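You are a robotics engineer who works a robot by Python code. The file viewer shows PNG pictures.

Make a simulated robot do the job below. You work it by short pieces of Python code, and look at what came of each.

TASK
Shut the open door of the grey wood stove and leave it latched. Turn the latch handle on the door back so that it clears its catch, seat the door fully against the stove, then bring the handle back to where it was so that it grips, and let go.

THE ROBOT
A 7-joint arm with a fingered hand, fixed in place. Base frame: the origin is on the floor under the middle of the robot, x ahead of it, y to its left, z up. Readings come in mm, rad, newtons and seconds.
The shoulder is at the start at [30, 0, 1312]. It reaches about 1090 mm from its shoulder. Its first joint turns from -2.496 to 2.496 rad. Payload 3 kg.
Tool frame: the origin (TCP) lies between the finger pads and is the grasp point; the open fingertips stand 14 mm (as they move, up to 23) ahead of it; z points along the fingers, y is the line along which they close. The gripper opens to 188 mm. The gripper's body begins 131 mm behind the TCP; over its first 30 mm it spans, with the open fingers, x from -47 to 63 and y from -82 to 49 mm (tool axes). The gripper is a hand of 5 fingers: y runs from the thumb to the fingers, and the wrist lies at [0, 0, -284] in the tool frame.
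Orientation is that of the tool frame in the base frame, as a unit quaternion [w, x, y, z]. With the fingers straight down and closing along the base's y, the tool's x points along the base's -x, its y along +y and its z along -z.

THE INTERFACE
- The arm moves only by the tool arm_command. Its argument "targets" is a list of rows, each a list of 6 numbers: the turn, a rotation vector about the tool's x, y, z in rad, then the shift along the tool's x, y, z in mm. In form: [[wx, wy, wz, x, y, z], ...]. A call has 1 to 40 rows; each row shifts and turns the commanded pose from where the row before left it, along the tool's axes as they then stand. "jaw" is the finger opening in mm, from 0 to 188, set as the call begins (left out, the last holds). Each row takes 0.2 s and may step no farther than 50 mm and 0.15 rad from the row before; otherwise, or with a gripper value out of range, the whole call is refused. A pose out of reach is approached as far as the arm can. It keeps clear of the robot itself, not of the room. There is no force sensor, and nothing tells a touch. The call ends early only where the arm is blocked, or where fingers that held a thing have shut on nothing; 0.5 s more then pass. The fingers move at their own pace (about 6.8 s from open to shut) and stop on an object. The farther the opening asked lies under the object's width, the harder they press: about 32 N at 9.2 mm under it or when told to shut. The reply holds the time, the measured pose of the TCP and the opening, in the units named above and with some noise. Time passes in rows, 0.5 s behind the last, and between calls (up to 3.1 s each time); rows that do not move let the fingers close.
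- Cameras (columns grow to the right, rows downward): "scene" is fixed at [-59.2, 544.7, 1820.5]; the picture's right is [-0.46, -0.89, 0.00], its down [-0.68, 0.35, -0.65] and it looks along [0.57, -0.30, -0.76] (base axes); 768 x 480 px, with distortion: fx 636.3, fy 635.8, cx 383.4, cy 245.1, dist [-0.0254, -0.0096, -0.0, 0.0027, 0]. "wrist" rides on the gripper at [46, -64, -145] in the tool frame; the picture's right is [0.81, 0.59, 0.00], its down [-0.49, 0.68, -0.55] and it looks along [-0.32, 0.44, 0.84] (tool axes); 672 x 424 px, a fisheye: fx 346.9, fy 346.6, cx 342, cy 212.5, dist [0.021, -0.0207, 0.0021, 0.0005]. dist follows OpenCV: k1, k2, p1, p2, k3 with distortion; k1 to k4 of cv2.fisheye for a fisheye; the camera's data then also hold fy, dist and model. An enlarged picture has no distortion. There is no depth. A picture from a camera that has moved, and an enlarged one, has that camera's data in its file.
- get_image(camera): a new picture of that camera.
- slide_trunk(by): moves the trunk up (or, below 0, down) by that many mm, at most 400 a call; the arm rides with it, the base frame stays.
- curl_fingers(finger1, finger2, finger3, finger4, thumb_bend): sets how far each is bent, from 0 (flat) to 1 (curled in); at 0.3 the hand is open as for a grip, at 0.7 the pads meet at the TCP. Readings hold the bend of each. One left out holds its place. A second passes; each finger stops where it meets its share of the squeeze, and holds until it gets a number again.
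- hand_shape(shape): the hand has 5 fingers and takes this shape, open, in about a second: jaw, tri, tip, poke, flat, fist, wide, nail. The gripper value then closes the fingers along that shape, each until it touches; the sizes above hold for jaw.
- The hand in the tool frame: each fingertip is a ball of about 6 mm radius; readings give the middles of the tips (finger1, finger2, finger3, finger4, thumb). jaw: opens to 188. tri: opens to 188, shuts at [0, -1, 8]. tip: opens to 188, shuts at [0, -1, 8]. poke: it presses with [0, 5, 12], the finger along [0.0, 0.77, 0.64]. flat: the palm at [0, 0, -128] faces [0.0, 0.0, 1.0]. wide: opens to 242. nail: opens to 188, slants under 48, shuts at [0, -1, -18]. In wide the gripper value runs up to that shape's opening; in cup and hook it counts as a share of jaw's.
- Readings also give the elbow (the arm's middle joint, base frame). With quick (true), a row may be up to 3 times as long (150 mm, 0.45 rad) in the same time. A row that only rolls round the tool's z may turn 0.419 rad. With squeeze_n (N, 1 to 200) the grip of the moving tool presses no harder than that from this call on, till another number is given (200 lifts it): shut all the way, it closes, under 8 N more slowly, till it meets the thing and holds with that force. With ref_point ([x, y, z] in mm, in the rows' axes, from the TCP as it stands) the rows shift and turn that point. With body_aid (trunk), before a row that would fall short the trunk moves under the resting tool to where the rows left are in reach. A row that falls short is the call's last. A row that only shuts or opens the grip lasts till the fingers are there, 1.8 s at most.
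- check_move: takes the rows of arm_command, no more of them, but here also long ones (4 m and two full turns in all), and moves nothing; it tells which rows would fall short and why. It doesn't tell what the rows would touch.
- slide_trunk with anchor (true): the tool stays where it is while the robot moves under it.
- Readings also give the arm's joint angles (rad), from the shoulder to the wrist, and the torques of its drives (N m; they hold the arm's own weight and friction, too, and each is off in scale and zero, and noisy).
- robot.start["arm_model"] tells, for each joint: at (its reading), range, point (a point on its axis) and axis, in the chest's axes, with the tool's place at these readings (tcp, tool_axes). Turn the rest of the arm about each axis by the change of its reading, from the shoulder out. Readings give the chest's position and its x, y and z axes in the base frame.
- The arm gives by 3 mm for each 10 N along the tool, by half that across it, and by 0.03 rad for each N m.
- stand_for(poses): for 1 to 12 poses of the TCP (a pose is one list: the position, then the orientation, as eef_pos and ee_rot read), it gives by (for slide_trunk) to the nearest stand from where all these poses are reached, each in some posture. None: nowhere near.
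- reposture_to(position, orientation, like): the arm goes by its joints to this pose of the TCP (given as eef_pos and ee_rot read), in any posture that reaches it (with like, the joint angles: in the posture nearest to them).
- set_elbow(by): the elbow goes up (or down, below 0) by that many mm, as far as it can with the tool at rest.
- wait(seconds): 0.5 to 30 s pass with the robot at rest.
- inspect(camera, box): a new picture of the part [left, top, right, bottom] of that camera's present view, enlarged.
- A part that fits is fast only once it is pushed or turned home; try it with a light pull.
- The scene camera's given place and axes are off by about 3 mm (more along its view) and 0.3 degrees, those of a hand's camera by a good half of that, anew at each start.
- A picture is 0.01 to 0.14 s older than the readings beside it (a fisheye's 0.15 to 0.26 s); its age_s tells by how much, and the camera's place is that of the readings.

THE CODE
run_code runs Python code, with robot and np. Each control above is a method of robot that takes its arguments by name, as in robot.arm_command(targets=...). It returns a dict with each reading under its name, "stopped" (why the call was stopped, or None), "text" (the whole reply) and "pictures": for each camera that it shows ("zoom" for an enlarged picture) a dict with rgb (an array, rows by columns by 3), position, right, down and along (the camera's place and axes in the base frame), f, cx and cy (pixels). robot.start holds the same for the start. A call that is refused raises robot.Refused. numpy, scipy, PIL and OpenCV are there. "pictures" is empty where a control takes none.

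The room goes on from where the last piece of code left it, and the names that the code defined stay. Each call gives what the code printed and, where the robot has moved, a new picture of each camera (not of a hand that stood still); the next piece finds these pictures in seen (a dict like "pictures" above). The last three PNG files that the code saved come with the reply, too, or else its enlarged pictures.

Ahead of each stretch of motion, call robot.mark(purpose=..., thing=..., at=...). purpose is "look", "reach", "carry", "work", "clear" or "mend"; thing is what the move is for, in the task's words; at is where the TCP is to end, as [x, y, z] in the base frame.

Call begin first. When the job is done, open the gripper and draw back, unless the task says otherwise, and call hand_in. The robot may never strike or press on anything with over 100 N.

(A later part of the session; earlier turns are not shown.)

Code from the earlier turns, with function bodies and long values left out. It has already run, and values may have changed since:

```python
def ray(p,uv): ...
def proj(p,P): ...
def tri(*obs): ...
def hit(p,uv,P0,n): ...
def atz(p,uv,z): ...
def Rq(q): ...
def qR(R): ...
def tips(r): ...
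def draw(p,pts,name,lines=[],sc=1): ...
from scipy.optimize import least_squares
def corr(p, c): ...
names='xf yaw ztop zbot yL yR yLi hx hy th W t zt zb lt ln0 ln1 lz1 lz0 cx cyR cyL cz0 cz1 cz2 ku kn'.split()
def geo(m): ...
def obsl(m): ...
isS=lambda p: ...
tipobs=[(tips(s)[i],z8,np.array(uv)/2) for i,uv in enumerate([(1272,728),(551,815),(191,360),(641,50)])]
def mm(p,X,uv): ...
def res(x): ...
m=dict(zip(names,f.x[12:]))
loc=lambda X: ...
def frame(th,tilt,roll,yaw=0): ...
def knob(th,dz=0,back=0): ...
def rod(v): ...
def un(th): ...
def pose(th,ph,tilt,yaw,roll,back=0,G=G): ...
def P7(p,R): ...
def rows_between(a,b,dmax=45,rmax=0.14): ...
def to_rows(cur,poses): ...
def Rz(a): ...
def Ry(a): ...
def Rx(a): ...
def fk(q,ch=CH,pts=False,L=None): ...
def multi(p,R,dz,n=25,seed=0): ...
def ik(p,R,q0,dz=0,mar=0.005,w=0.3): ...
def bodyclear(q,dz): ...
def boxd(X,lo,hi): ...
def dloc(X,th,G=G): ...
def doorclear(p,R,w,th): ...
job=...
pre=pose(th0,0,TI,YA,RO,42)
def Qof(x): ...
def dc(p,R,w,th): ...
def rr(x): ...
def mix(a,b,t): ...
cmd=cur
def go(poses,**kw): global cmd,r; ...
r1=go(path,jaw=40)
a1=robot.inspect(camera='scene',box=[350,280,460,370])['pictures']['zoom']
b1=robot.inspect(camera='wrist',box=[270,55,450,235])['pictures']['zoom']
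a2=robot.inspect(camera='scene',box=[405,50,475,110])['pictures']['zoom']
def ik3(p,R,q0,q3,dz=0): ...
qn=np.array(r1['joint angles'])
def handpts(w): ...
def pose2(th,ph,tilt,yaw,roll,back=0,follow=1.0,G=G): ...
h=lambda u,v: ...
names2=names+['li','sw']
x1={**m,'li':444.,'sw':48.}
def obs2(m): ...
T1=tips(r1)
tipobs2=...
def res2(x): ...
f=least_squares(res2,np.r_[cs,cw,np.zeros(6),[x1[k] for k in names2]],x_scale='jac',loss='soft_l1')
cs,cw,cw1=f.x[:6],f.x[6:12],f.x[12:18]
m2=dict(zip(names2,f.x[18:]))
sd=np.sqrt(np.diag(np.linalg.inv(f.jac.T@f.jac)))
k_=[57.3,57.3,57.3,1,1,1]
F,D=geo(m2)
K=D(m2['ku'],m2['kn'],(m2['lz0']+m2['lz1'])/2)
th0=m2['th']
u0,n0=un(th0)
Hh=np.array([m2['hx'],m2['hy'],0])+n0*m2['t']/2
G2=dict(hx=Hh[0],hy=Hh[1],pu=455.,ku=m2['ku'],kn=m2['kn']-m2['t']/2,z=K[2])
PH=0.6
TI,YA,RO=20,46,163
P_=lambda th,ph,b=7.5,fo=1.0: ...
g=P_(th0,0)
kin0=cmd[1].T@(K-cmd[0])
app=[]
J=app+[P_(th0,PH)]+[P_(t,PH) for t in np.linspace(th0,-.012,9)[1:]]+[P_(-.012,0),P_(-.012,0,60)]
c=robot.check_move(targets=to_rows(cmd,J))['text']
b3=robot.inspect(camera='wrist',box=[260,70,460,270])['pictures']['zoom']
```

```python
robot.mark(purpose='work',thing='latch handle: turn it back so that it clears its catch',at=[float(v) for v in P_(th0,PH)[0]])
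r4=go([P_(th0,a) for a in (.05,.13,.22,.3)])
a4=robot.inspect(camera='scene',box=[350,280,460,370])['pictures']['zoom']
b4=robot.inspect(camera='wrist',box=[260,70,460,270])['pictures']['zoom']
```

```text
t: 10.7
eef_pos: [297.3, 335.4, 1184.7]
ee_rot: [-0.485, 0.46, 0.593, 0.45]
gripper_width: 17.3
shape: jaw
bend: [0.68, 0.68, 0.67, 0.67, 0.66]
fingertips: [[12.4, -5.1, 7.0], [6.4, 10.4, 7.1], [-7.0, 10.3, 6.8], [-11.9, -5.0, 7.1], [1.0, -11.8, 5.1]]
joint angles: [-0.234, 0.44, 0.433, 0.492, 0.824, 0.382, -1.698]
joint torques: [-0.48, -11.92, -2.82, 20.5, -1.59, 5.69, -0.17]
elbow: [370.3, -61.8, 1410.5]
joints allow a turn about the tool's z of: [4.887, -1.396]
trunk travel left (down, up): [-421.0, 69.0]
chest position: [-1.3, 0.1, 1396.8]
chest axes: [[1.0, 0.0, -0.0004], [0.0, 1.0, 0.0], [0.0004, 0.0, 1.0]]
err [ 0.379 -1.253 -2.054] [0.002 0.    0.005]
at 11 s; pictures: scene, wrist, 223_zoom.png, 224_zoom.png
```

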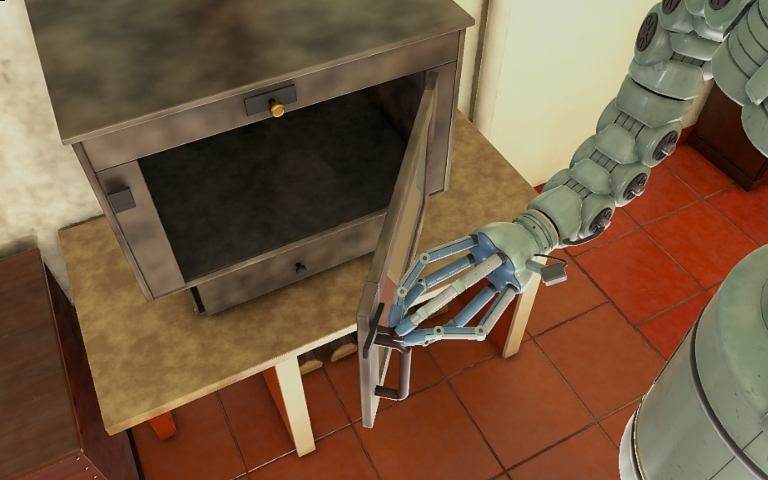

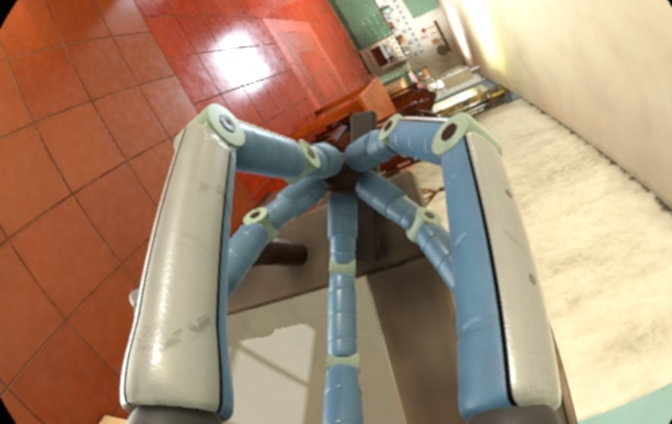

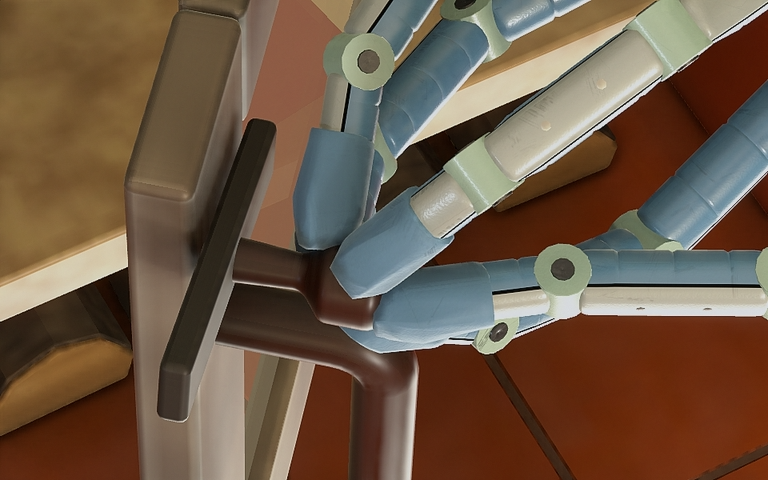

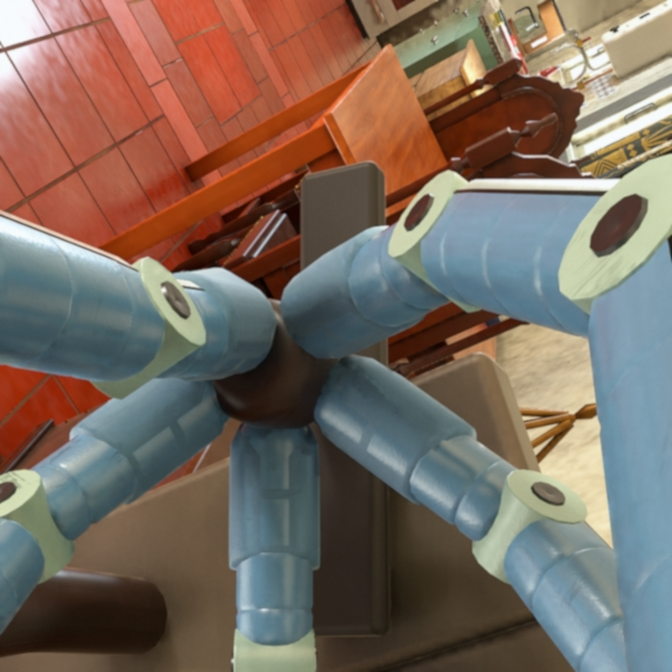

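```python
G2['pu']=456.
sm=lambda t:t*t*(3-2*t)
TH1=0.065
lift=[P_(th0,a) for a in (.36,.45,.54,PH)]
tt=np.linspace(0,1,19)[1:]
swing=[P_(th0+(TH1-th0)*sm(t),PH) for t in tt]
c=robot.check_move(targets=to_rows(cmd,lift+swing+[P_(-.01,PH),P_(-.01,0),P_(-.01,0,60)]))['text'];print(c)
if c.startswith('every row'):
    r5=go(lift)
    a5=robot.inspect(camera='scene',box=[350,270,460,360])['pictures']['zoom']
    b5=robot.inspect(camera='wrist',box=[260,70,460,270])['pictures']['zoom']
    if r5['stopped'] is None and np.linalg.norm(np.array(r5['eef_pos'])-cmd[0])<4.5 and abs(r5['gripper_width']-17.3)<2:
        robot.mark(purpose='work',thing='stove door: swing it shut and seat it, latch handle held turned back',at=[float(v) for v in P_(0,PH)[0]])
        r6=go(swing)
        a6=robot.inspect(camera='scene',box=[85,150,215,250])['pictures']['zoom']
        b6=robot.inspect(camera='wrist',box=[240,50,460,270])['pictures']['zoom']
```

```text
every row is in reach
fingertips at the last pose, as now bent (base frame): [[619.0, 525.0, 1203.0], [629.0, 514.0, 1203.0], [629.0, 508.0, 1190.0], [618.0, 514.0, 1182.0], [612.0, 523.0, 1191.0]]
t: 12.0
eef_pos: [299.4, 333.1, 1190.5]
ee_rot: [0.591, -0.46, -0.488, -0.448]
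gripper_width: 17.3
shape: jaw
bend: [0.68, 0.68, 0.67, 0.67, 0.66]
fingertips: [[12.4, -5.1, 7.0], [6.4, 10.4, 7.1], [-7.0, 10.3, 6.8], [-11.9, -5.0, 7.1], [1.0, -11.8, 5.1]]
joint angles: [-0.321, 0.524, 0.4, 0.424, 0.923, 0.532, -1.559]
joint torques: [0.09, -14.18, -2.07, 13.45, -1.53, 5.59, -0.2]
elbow: [380.8, -38.2, 1351.6]
joints allow a turn about the tool's z of: [4.538, -1.571]
trunk travel left (down, up): [-421.0, 69.0]
chest position: [-1.3, 0.0, 1396.8]
chest axes: [[1.0, 0.0, -0.0004], [0.0, 1.0, 0.0001], [0.0004, -0.0001, 1.0]]
err [-0.466 -1.102 -2.219] [ 0.001 -0.001  0.005]
t: 16.1
eef_pos: [614.9, 534.9, 1189.8]
ee_rot: [-0.366, 0.616, 0.269, 0.644]
gripper_width: 16.7
shape: jaw
bend: [0.68, 0.68, 0.68, 0.67, 0.66]
fingertips: [[12.4, -5.1, 7.0], [6.4, 10.4, 7.1], [-7.0, 10.3, 6.8], [-11.9, -5.0, 7.1], [-0.3, -11.0, 6.0]]
joint angles: [-1.044, 0.572, 0.321, 0.281, 2.627, 0.475, -1.229]
joint torques: [-1.28, -26.55, -4.2, -13.74, -0.42, 4.65, -0.21]
elbow: [332.6, 237.5, 1339.8]
joints allow a turn about the tool's z of: [4.363, -1.92]
trunk travel left (down, up): [-421.0, 69.0]
chest position: [-1.4, -0.3, 1396.8]
chest axes: [[1.0, 0.0, -0.0003], [0.0, 1.0, 0.0003], [0.0003, -0.0003, 1.0]]
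err [-2.074 -2.632 -2.919] [-0.004 -0.001  0.008]
at 16 s; pictures: scene, wrist, 229_zoom.png, 231_zoom.png, 232_zoom.png
```

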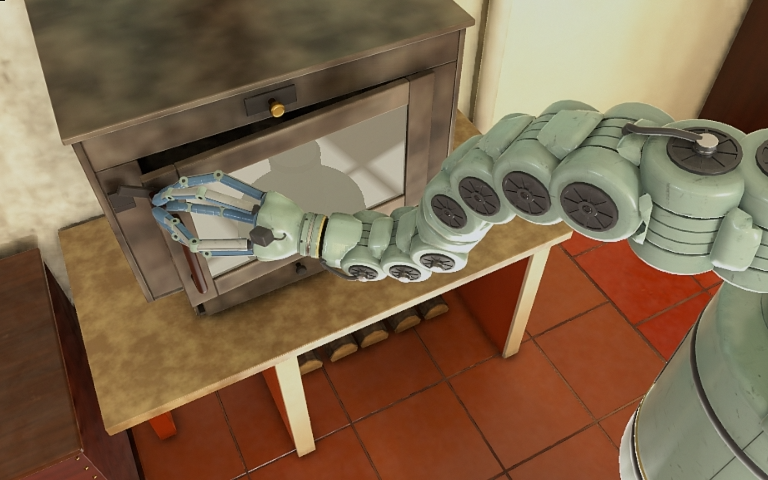

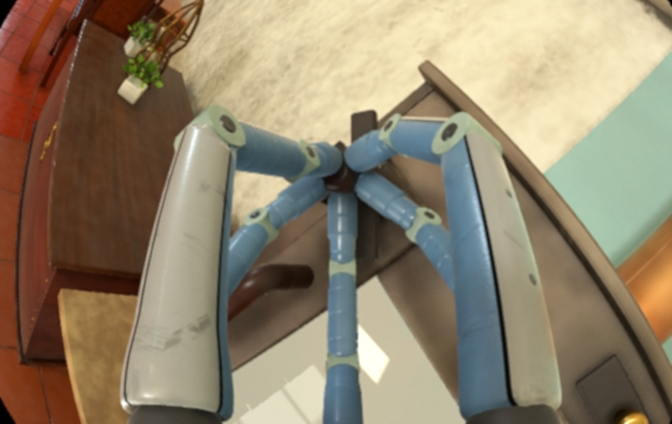

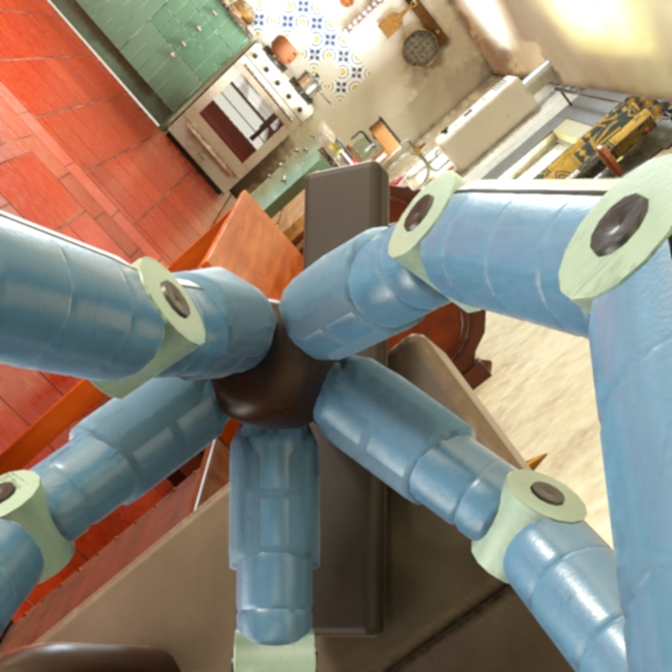

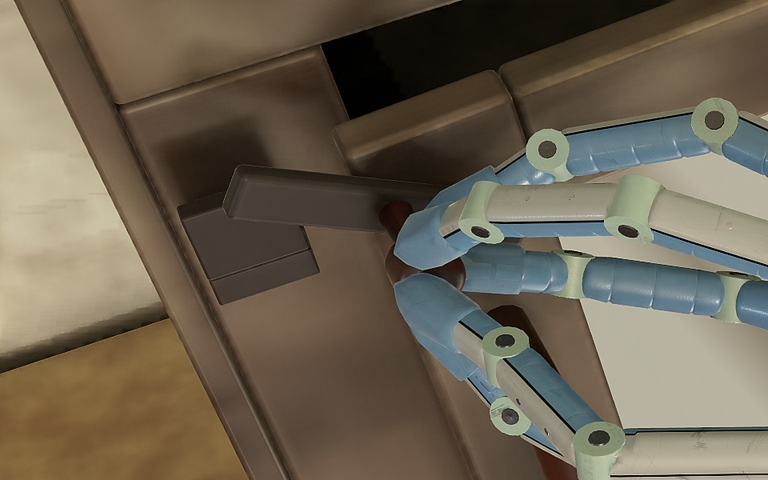

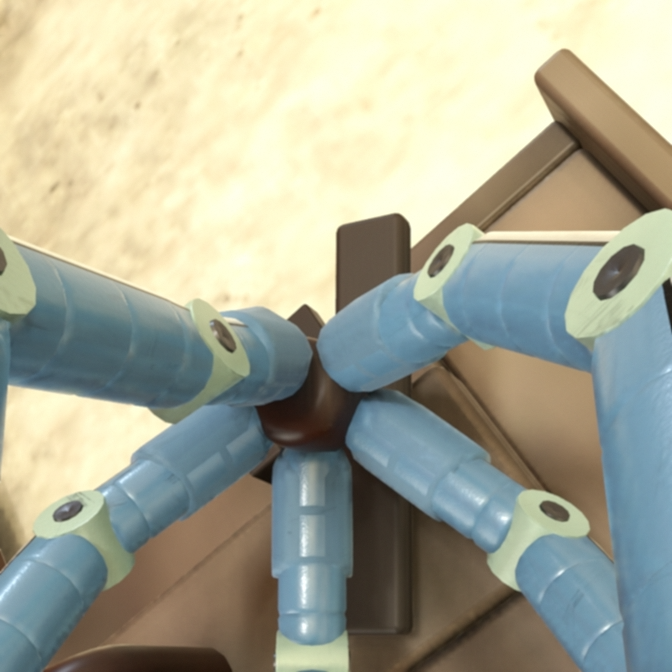

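```python
A=corr(a6,cs);B=corr(b6,cw+cw1)
print('tip bot outer',tri((A,(229,219)),(B,(336,226))))
print('tip top outer',tri((A,(244,173)),(B,(403,211))))
print('door top outer',tri((A,(345,150)),(B,(437,362))))
print('door top outer z',atz(A,(345,150),m2['zt']),'inner',atz(A,(331,126),m2['zt']))
for th in (.065,.07,.075):
    u,n=un(th);Hh=np.array([G2['hx'],G2['hy'],0])
    X=[dloc(hit(A,uv,Hh+16.1*n,n),th,G2)[0] for uv in ((229,219),(244,173),(380,231))];print(th,X,np.degrees(np.arctan2(X[0][2]-X[2][2],X[0][0]-X[2][0])),Hh+486.3*u+7.1*n)
# bar tip in the hand camera: now and at the grip
for p,uv in ((b3,(301,175)),(b4,(301,176)),(b5,(306,174)),(b6,(336,226))): print((uv[0]-p['cx'])/p['f']*220,(uv[1]-p['cy'])/p['f']*220)
for p,uv in ((b3,(387,634)),(b4,(387,635)),(b5,(381,634)),(b6,(409,633))): print((uv[0]-p['cx'])/p['f']*185,(uv[1]-p['cy'])/p['f']*185)
g_=robot.get_image(camera='wrist');print(g_['text'])
```

```text
tip bot outer (array([ 643.204,  587.406, 1211.064]), [0.4, 0.4])
tip top outer (array([ 644.445,  579.042, 1224.013]), [0.5, 0.5])
door top outer (array([ 656.848,  552.436, 1210.016]), [1.0, 1.0])
door top outer z [ 657.708  551.738 1210.2  ] inner [ 669.501  552.994 1210.2  ]
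0.065 [array([ 522.602,   16.1  , 1209.877]), array([ 514.033,   16.1  , 1223.587]), array([ 486.211,   16.1  , 1186.166])] 33.08717326596843 [656.371 551.646   0.   ]
0.07 [array([ 522.694,   16.1  , 1212.145]), array([ 514.157,   16.1  , 1225.767]), array([ 486.43 ,   16.1  , 1188.359])] 33.26076241276793 [653.948 551.447   0.   ]
0.075 [array([ 522.8  ,   16.1  , 1214.414]), array([ 514.294,   16.1  , 1227.949]), array([ 486.661,   16.1  , 1190.554])] 33.43301008628667 [651.525 551.235   0.   ]
5.992698680146032 -63.777964991107375
5.992698680146032 -63.57203032855939
7.0223719928858985 -63.98389965365534
6.07376185458377 -64.23814541622761
19.93213516802397 25.85462884957409
19.93213516802397 26.02780117944398
18.893101188804646 25.85462884957409
19.338250790305583 25.32297154899894
taken
at 16 s; pictures: none, as the robot has not moved
```

```python
r7=go([P_(t,PH) for t in (.056,.04,.024,.012,.004,-.002,-.006)])
a7=robot.inspect(camera='scene',box=[85,140,195,225])['pictures']['zoom']
b7=robot.inspect(camera='wrist',box=[240,50,460,270])['pictures']['zoom']
a7h=robot.inspect(camera='scene',box=[385,50,475,110])['pictures']['zoom']
```

```text
t: 18.0
eef_pos: [648.2, 540.7, 1188.9]
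ee_rot: [-0.343, 0.625, 0.248, 0.656]
gripper_width: 17.0
shape: jaw
bend: [0.68, 0.68, 0.68, 0.67, 0.66]
fingertips: [[12.4, -5.1, 7.0], [6.4, 10.4, 7.1], [-7.0, 10.3, 6.8], [-11.9, -5.0, 7.1], [-0.3, -11.0, 6.0]]
joint angles: [-1.045, 0.595, 0.29, 0.236, 2.756, 0.431, -1.194]
joint torques: [-0.57, -21.39, -3.57, -8.88, -0.31, 2.59, -0.15]
elbow: [332.6, 250.7, 1329.0]
joints allow a turn about the tool's z of: [4.363, -1.92]
trunk travel left (down, up): [-421.0, 69.0]
chest position: [-1.6, -0.3, 1396.8]
chest axes: [[1.0, 0.0, -0.0001], [0.0, 1.0, 0.0003], [0.0001, -0.0003, 1.0]]
err [-2.363 -1.184 -3.819] [-0.006 -0.001  0.01 ]
at 18 s; pictures: scene, wrist, 236_zoom.png, 237_zoom.png, 238_zoom.png
```

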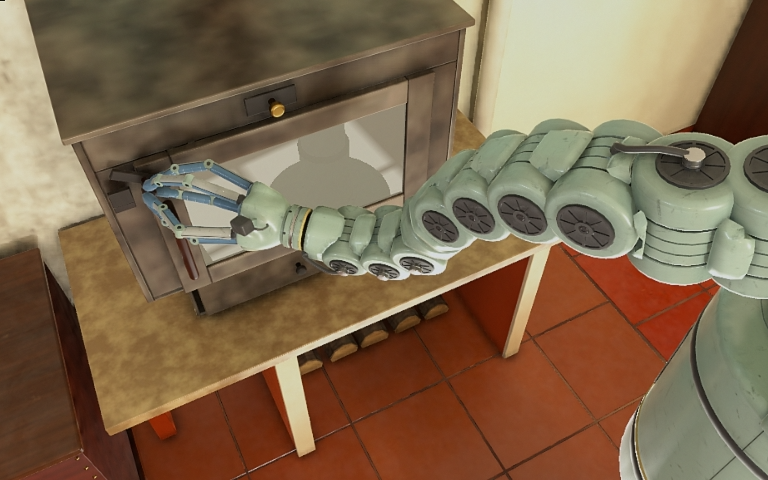

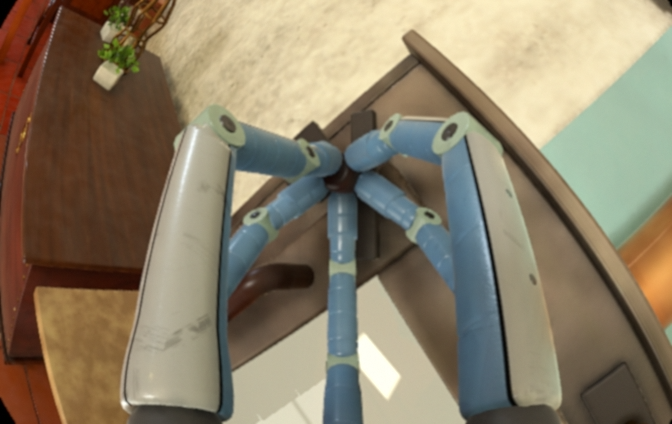

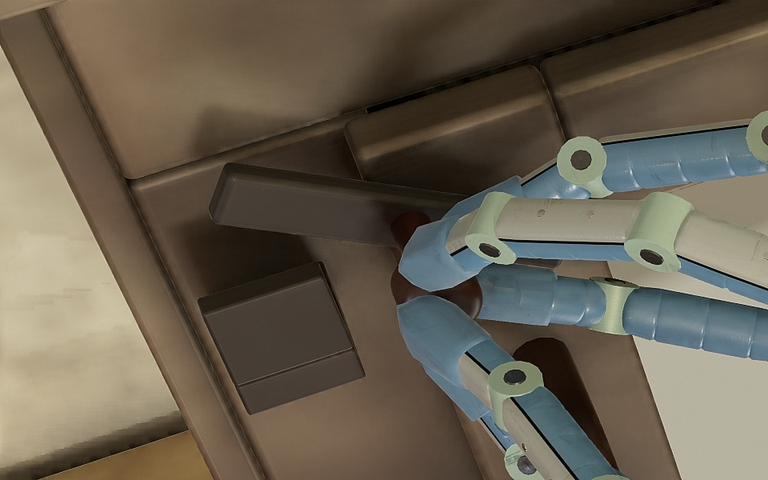

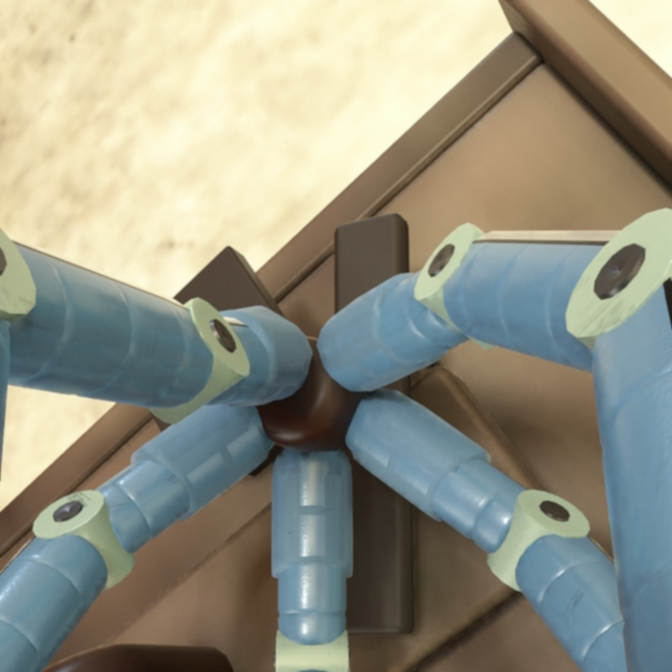

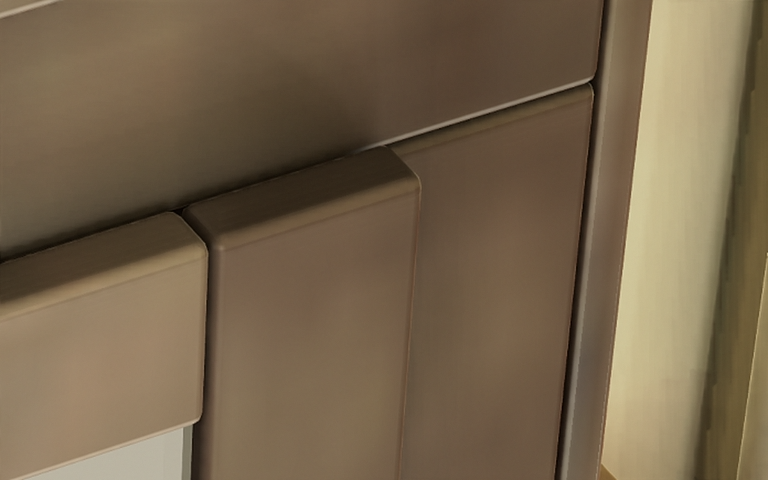

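```python
A=corr(a7,cs);B=corr(b7,cw+cw1);Ah=corr(a7h,cs)
print('tip bot outer',tri((A,(214,225)),(B,(335,226))))
print('tip top outer',tri((A,(233,173)),(B,(402,211))))
print('door top outer',tri((A,(359,154)),(B,(438,363))))
print('lip top front L',tri((A,(204,316)),(B,(229,245))))
print('lip back edge',atz(A,(198,298),m2['cz2']),atz(A,(321,261),m2['cz2']),'front',atz(A,(204,316),m2['cz2']),atz(A,(327,276),m2['cz2']))
print('door inner edge',[atz(A,uv,m2['zt']) for uv in ((352,121),(525,65),(745,0))],[atz(Ah,uv,m2['zt']) for uv in ((0,264),(165,212),(382,146))])
print('lintel edge',[atz(A,uv,m2['ztop']) for uv in ((133,180),(365,108),(700,4))],[atz(Ah,uv,m2['ztop']) for uv in ((390,144),(590,81))])
e1=robot.inspect(camera='scene',box=[130,135,200,180])['pictures']['zoom']
e2=robot.inspect(camera='scene',box=[160,265,230,310])['pictures']['zoom']
e3=robot.inspect(camera='scene',box=[120,40,460,200])['pictures']['zoom']
```

```text
tip bot outer (array([ 679.669,  590.858, 1210.324]), [0.6, 0.6])
tip top outer (array([ 680.061,  582.223, 1223.284]), [0.9, 0.9])
door top outer (array([ 689.309,  553.996, 1209.756]), [1.2, 1.2])
lip top front L (array([ 672.509,  601.129, 1190.179]), [0.4, 0.4])
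lip back edge [ 678.4    600.833 1191.645] [ 677.721  570.822 1191.645] front [ 671.361  600.792 1191.645] [ 671.685  570.682 1191.645]
door inner edge [array([ 703.044,  551.845, 1210.2  ]), array([ 704.235,  507.676, 1210.2  ]), array([ 703.398,  450.226, 1210.2  ])] [array([ 707.246,  156.691, 1210.2  ]), array([ 707.77,  118.89, 1210.2 ]), array([ 707.746,   68.269, 1210.2  ])]
lintel edge [array([ 710.498,  605.418, 1206.57 ]), array([ 710.974,  547.841, 1206.57 ]), array([ 711.709,  460.606, 1206.57 ])] [array([ 712.164,   63.591, 1206.57 ]), array([ 712.818,   14.861, 1206.57 ])]
at 18 s; pictures: 240_zoom.png, 241_zoom.png, 242_zoom.png
```

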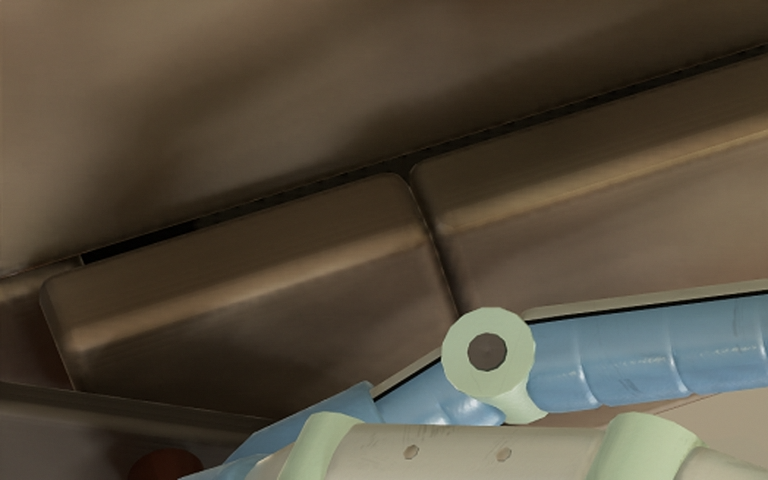

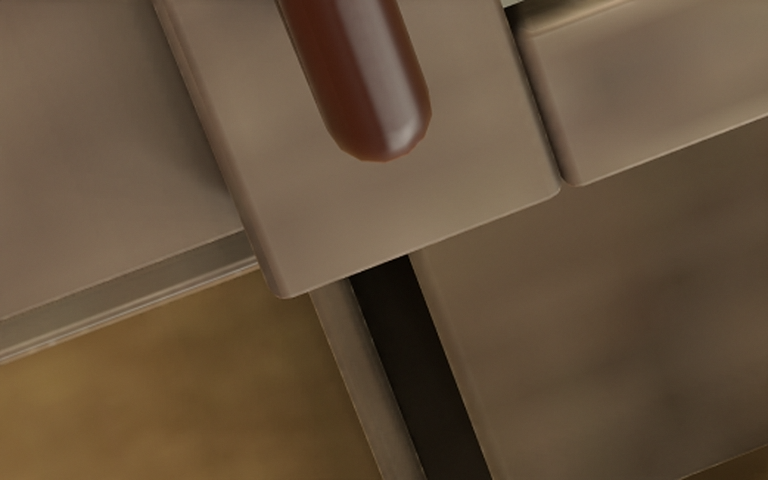

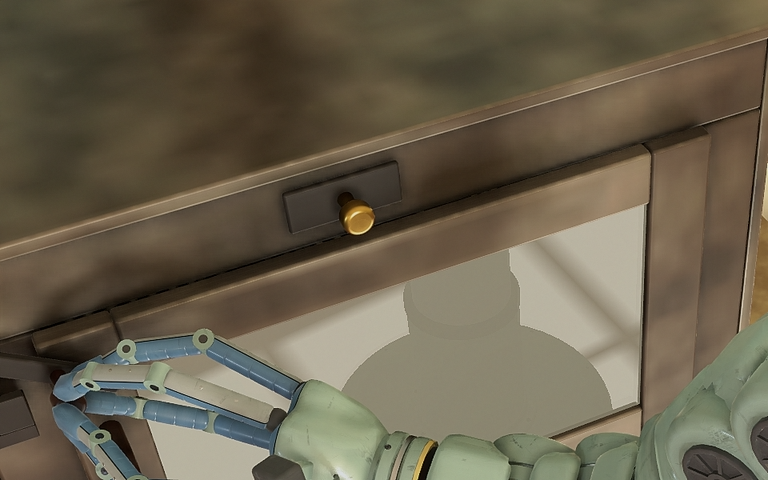

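```python
r8=go([P_(t,PH) for t in (-.011,-.016,-.019)])
a8=robot.inspect(camera='scene',box=[85,140,195,225])['pictures']['zoom']
b8=robot.inspect(camera='wrist',box=[240,50,460,270])['pictures']['zoom']
e4=robot.inspect(camera='scene',box=[130,135,200,180])['pictures']['zoom']
```

```text
t: 19.1
eef_pos: [652.7, 540.9, 1190.1]
ee_rot: [-0.342, 0.626, 0.243, 0.658]
gripper_width: 17.1
shape: jaw
bend: [0.68, 0.68, 0.68, 0.67, 0.66]
fingertips: [[12.4, -5.1, 7.0], [6.4, 10.4, 7.1], [-7.0, 10.3, 6.8], [-11.9, -5.0, 7.1], [-0.3, -11.0, 6.0]]
joint angles: [-1.045, 0.599, 0.284, 0.23, 2.78, 0.426, -1.189]
joint torques: [0.69, -30.14, -1.04, -20.97, 0.93, 2.84, 0.0]
elbow: [336.2, 250.9, 1324.4]
joints allow a turn about the tool's z of: [4.189, -1.92]
trunk travel left (down, up): [-421.0, 69.0]
chest position: [-0.5, -0.4, 1396.4]
chest axes: [[1.0, 0.0, 0.0005], [0.0, 1.0, 0.0005], [-0.0005, -0.0005, 1.0]]
err [-4.042 -1.522 -2.619] [0.    0.001 0.013]
at 19 s; pictures: scene, wrist, 244_zoom.png, 245_zoom.png, 246_zoom.png
```

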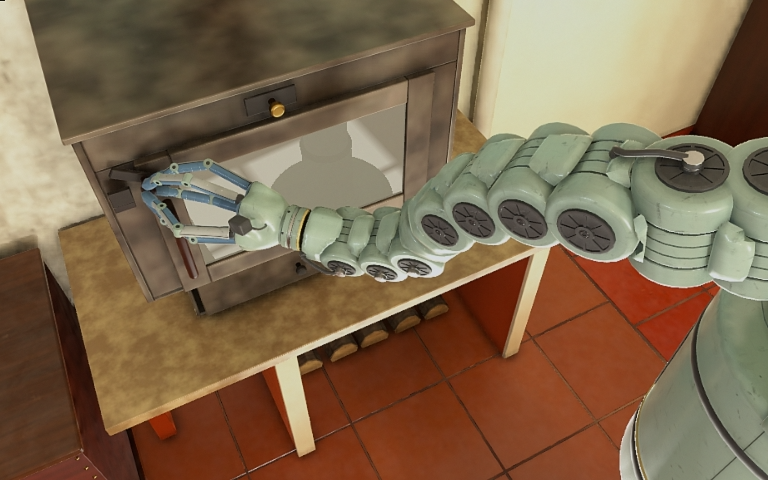

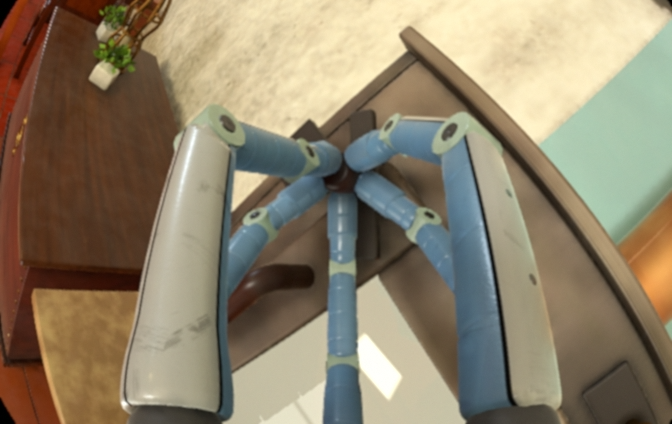

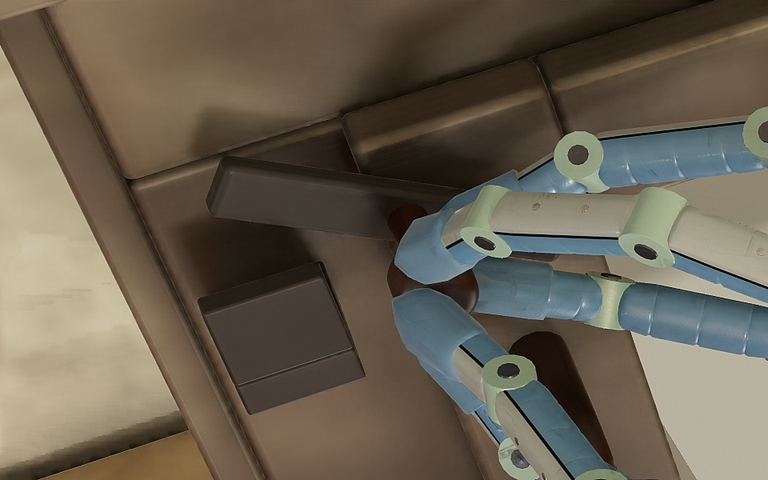

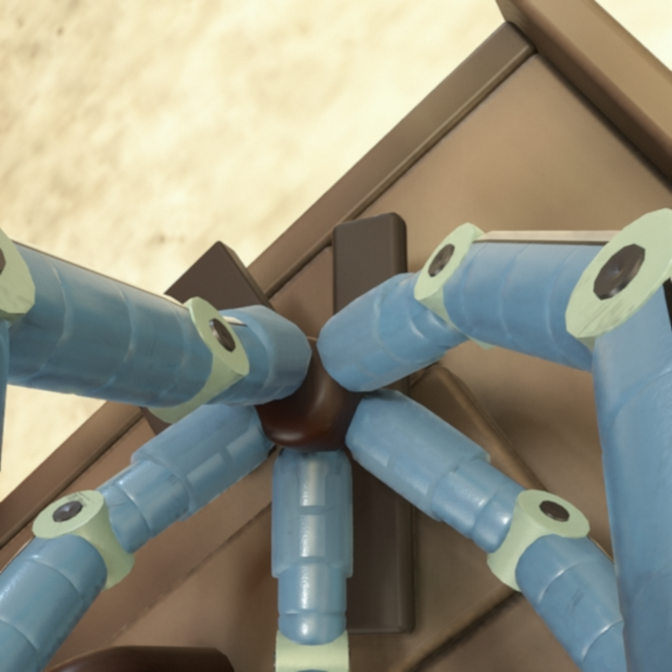

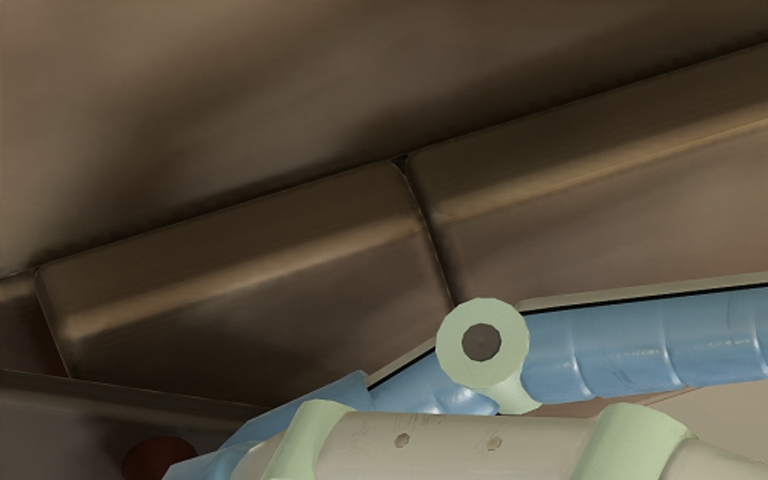

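```python
TC=-.019
low=[P_(TC,a) for a in (.55,.45,.33,.21,.11,.04,0)]
c=robot.check_move(targets=to_rows(cmd,low+[P_(TC,0,60)]))['text'];print(c)
if c.startswith('every row'):
    robot.mark(purpose='work',thing='latch handle: bring it back so that it grips the catch',at=[float(v) for v in low[-1][0]])
    r9=go(low)
a9=robot.inspect(camera='scene',box=[85,140,195,225])['pictures']['zoom']
b9=robot.inspect(camera='wrist',box=[260,70,460,270])['pictures']['zoom']
e5=robot.inspect(camera='scene',box=[130,135,200,180])['pictures']['zoom']
```

```text
every row is in reach
fingertips at the last pose, as now bent (base frame): [[622.0, 526.0, 1203.0], [633.0, 515.0, 1202.0], [632.0, 509.0, 1190.0], [622.0, 515.0, 1181.0], [616.0, 524.0, 1191.0]]
t: 21.1
eef_pos: [650.8, 546.4, 1179.1]
ee_rot: [-0.143, 0.7, 0.425, 0.555]
gripper_width: 17.2
shape: jaw
bend: [0.68, 0.68, 0.68, 0.67, 0.66]
fingertips: [[12.4, -5.1, 7.0], [6.4, 10.4, 7.1], [-7.0, 10.3, 6.8], [-11.9, -5.0, 7.1], [-0.3, -11.7, 6.1]]
joint angles: [-1.194, 0.475, 0.41, 0.253, 2.489, 0.199, -1.557]
joint torques: [1.35, -21.46, -2.49, -19.47, 0.76, 3.53, -0.03]
elbow: [327.1, 259.8, 1436.1]
joints allow a turn about the tool's z of: [4.712, -0.698]
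trunk travel left (down, up): [-421.0, 69.0]
chest position: [-0.9, -0.8, 1396.0]
chest axes: [[1.0, 0.0001, 0.0008], [-0.0001, 1.0, 0.0009], [-0.0008, -0.0009, 1.0]]
err [-6.051 -1.749 -0.232] [0.002 0.002 0.013]
at 21 s; pictures: scene, wrist, 250_zoom.png, 251_zoom.png, 252_zoom.png
```

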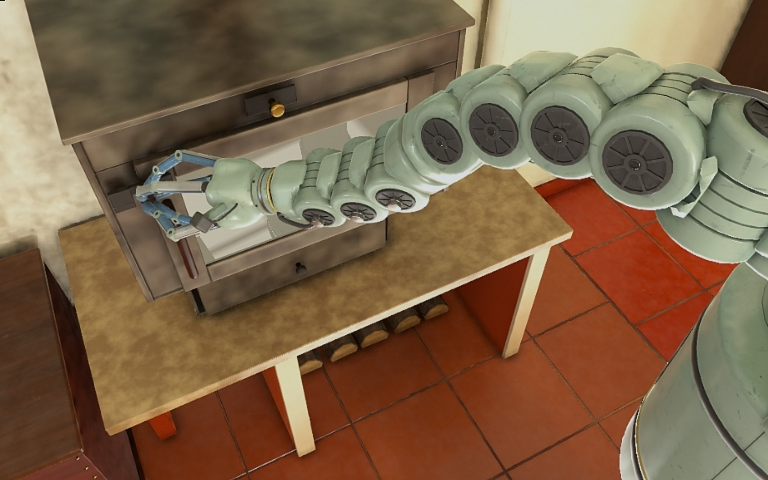

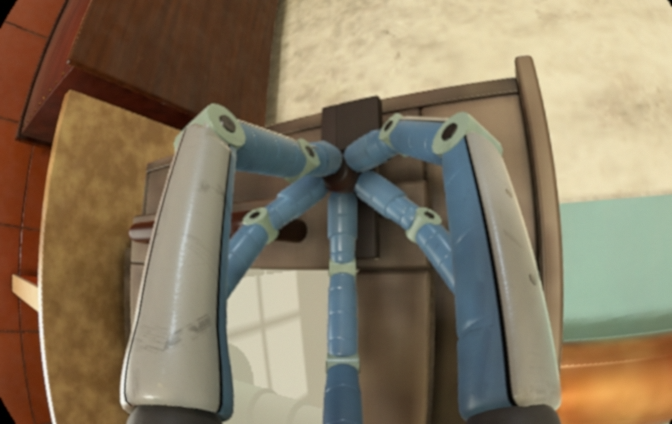

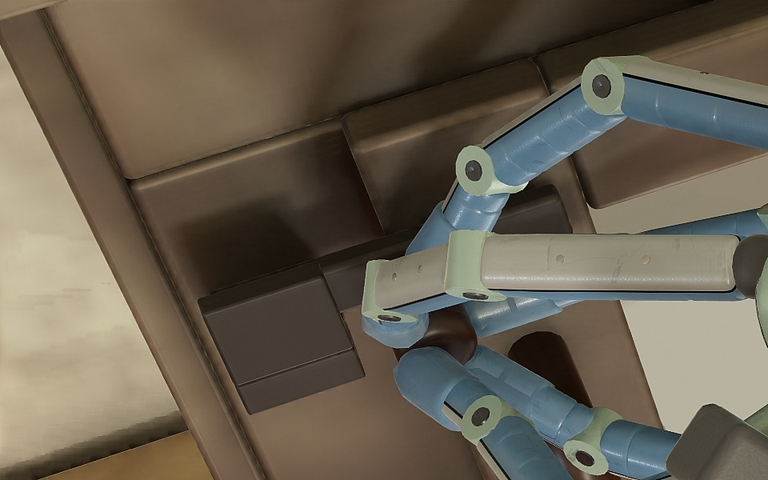

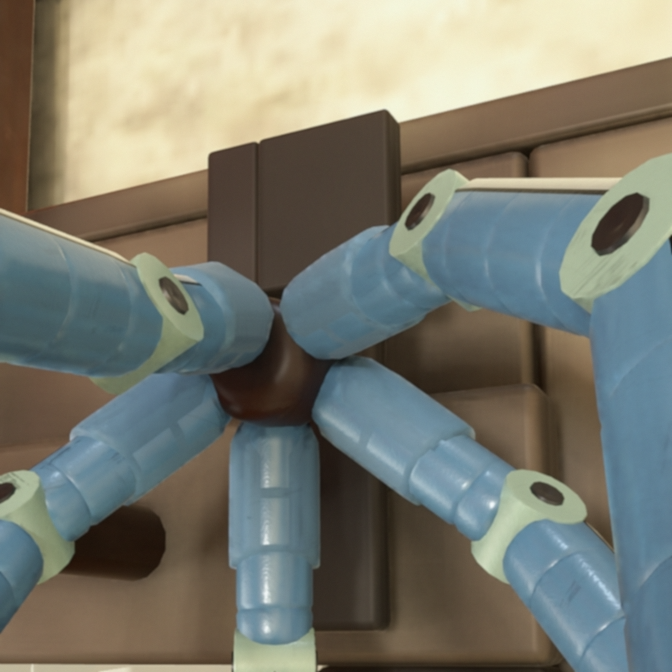

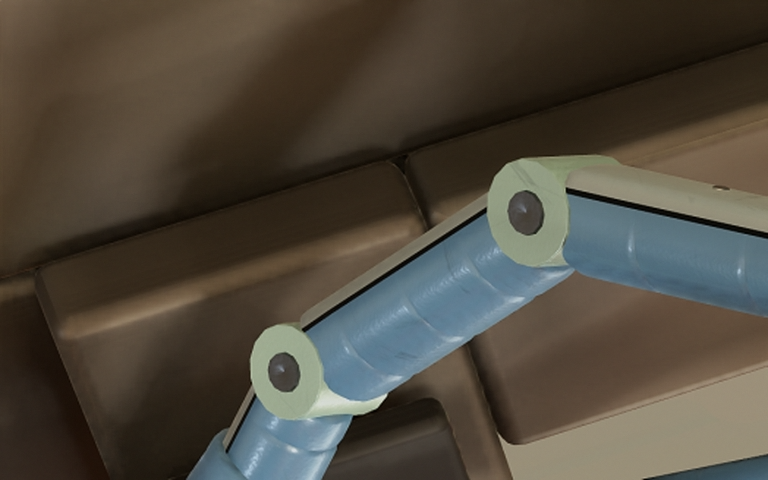

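```python
A=corr(a9,cs);e=[hit(A,uv,[688.5,0,0],[1,0,0]) for uv in ((322,256),(548,185))];ang=np.degrees(np.arctan2(e[0][2]-e[1][2],e[0][1]-e[1][1]));print(e,'bar angle',ang)
rel=(cmd[0]+np.array([-5,-1,1.]),cmd[1]);R=rel[1]
back=[(rel[0]-R[:,2]*d+np.array([-max(0,d-30)*.2,0,0]),R) for d in (6,20,42,70,98,120,130)]
c=robot.check_move(targets=to_rows(cmd,[rel]+back))['text'];print(c)
if abs(ang)<2.5 and c.startswith('every row'):
    robot.mark(purpose='clear',thing='latch handle: let go and draw back',at=[float(v) for v in back[-1][0]])
    r10=go([mix(cmd,rel,.4),mix(cmd,rel,.8),rel],jaw=36)
    if r10['gripper_width']>31: r11=go(back)
a10=robot.inspect(camera='scene',box=[85,140,195,225])['pictures']['zoom']
b10=robot.inspect(camera='wrist',box=[260,30,460,230])['pictures']['zoom']
e6=robot.inspect(camera='scene',box=[130,135,200,180])['pictures']['zoom']
```

```text
[array([ 688.5  ,  570.534, 1183.88 ]), array([ 688.5  ,  512.76 , 1183.752])] bar angle 0.1268968243133224
every row is in reach
fingertips at the last pose, as now bent (base frame): [[546.0, 473.0, 1230.0], [556.0, 463.0, 1230.0], [556.0, 457.0, 1217.0], [545.0, 463.0, 1209.0], [539.0, 472.0, 1218.0]]
t: 22.2
eef_pos: [650.7, 547.9, 1178.1]
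ee_rot: [-0.139, 0.702, 0.421, 0.557]
gripper_width: 39.1
shape: jaw
bend: [0.63, 0.63, 0.62, 0.62, 0.61]
fingertips: [[22.5, -7.5, 7.2], [13.9, 19.2, 7.8], [-14.6, 19.6, 6.9], [-24.0, -7.8, 6.5], [0.3, -25.3, 7.5]]
joint angles: [-1.225, 0.476, 0.424, 0.251, 2.512, 0.199, -1.571]
joint torques: [0.73, -16.0, -1.58, -4.58, 0.35, 0.95, -0.26]
elbow: [321.8, 262.5, 1442.2]
joints allow a turn about the tool's z of: [4.712, -0.524]
trunk travel left (down, up): [-421.0, 69.0]
chest position: [-0.7, 0.5, 1397.6]
chest axes: [[1.0, 0.0, 0.0], [0.0, 1.0, 0.0001], [0.0, -0.0001, 1.0]]
err [-1.151  0.751 -2.232] [ 0.002 -0.     0.001]
t: 24.0
eef_pos: [544.1, 459.9, 1224.3]
ee_rot: [-0.139, 0.703, 0.42, 0.557]
gripper_width: 35.7
shape: jaw
bend: [0.63, 0.63, 0.62, 0.62, 0.63]
fingertips: [[22.8, -7.5, 7.0], [13.9, 19.2, 7.8], [-13.0, 19.2, 7.8], [-23.3, -7.0, 8.2], [0.1, -23.7, 8.5]]
joint angles: [-0.922, 0.311, 0.534, 0.513, 2.616, 0.325, -2.438]
joint torques: [1.52, -13.56, -2.55, -0.17, -0.96, 1.05, -0.17]
elbow: [328.5, 133.5, 1500.5]
joints allow a turn about the tool's z of: [5.411, -0.873]
trunk travel left (down, up): [-421.0, 69.0]
chest position: [-0.4, -0.7, 1398.8]
chest axes: [[1.0, 0.0, 0.0], [0.0, 1.0, 0.0001], [0.0, -0.0001, 1.0]]
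err [-1.237 -1.003 -0.495] [ 0.003  0.001 -0.002]
at 24 s; pictures: scene, wrist, 257_zoom.png, 258_zoom.png, 259_zoom.png
```

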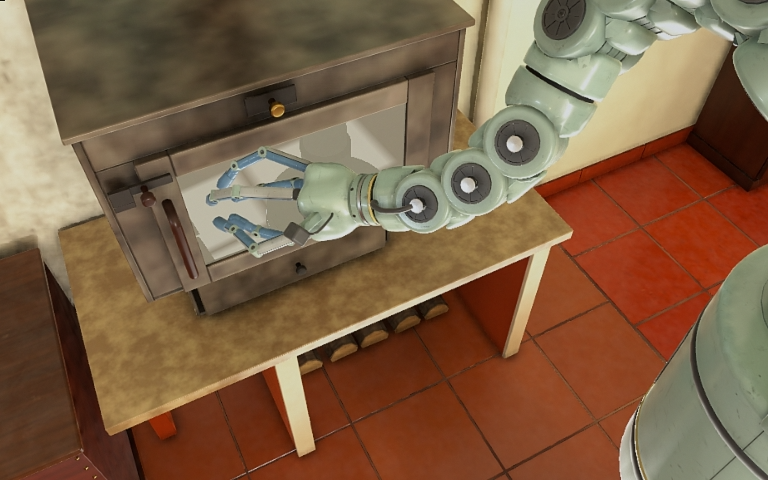

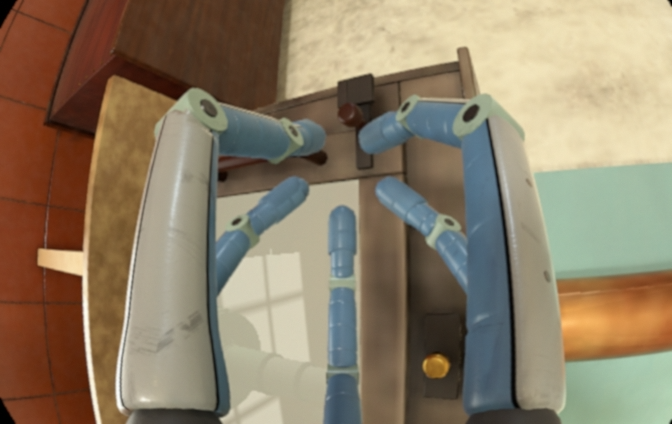

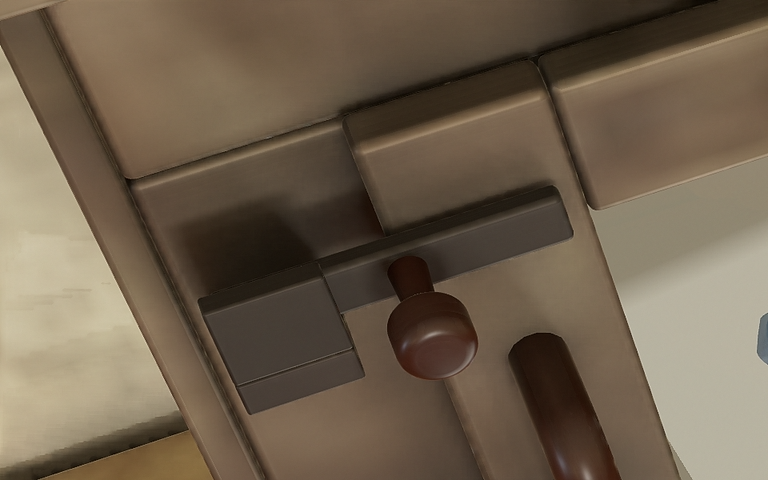

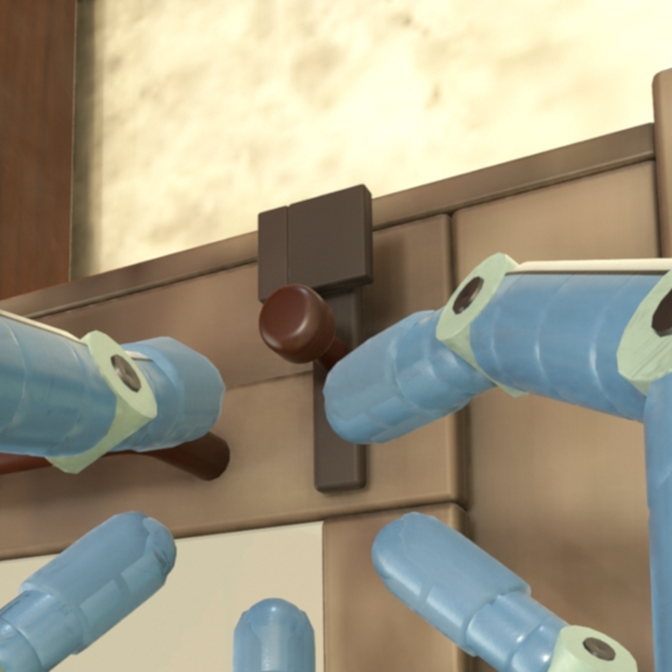

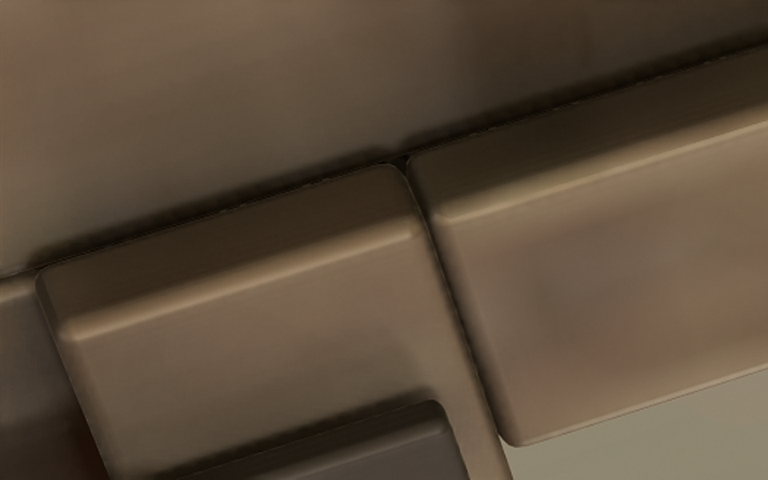

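Request:
hand_in()

```text
Handed in.
```

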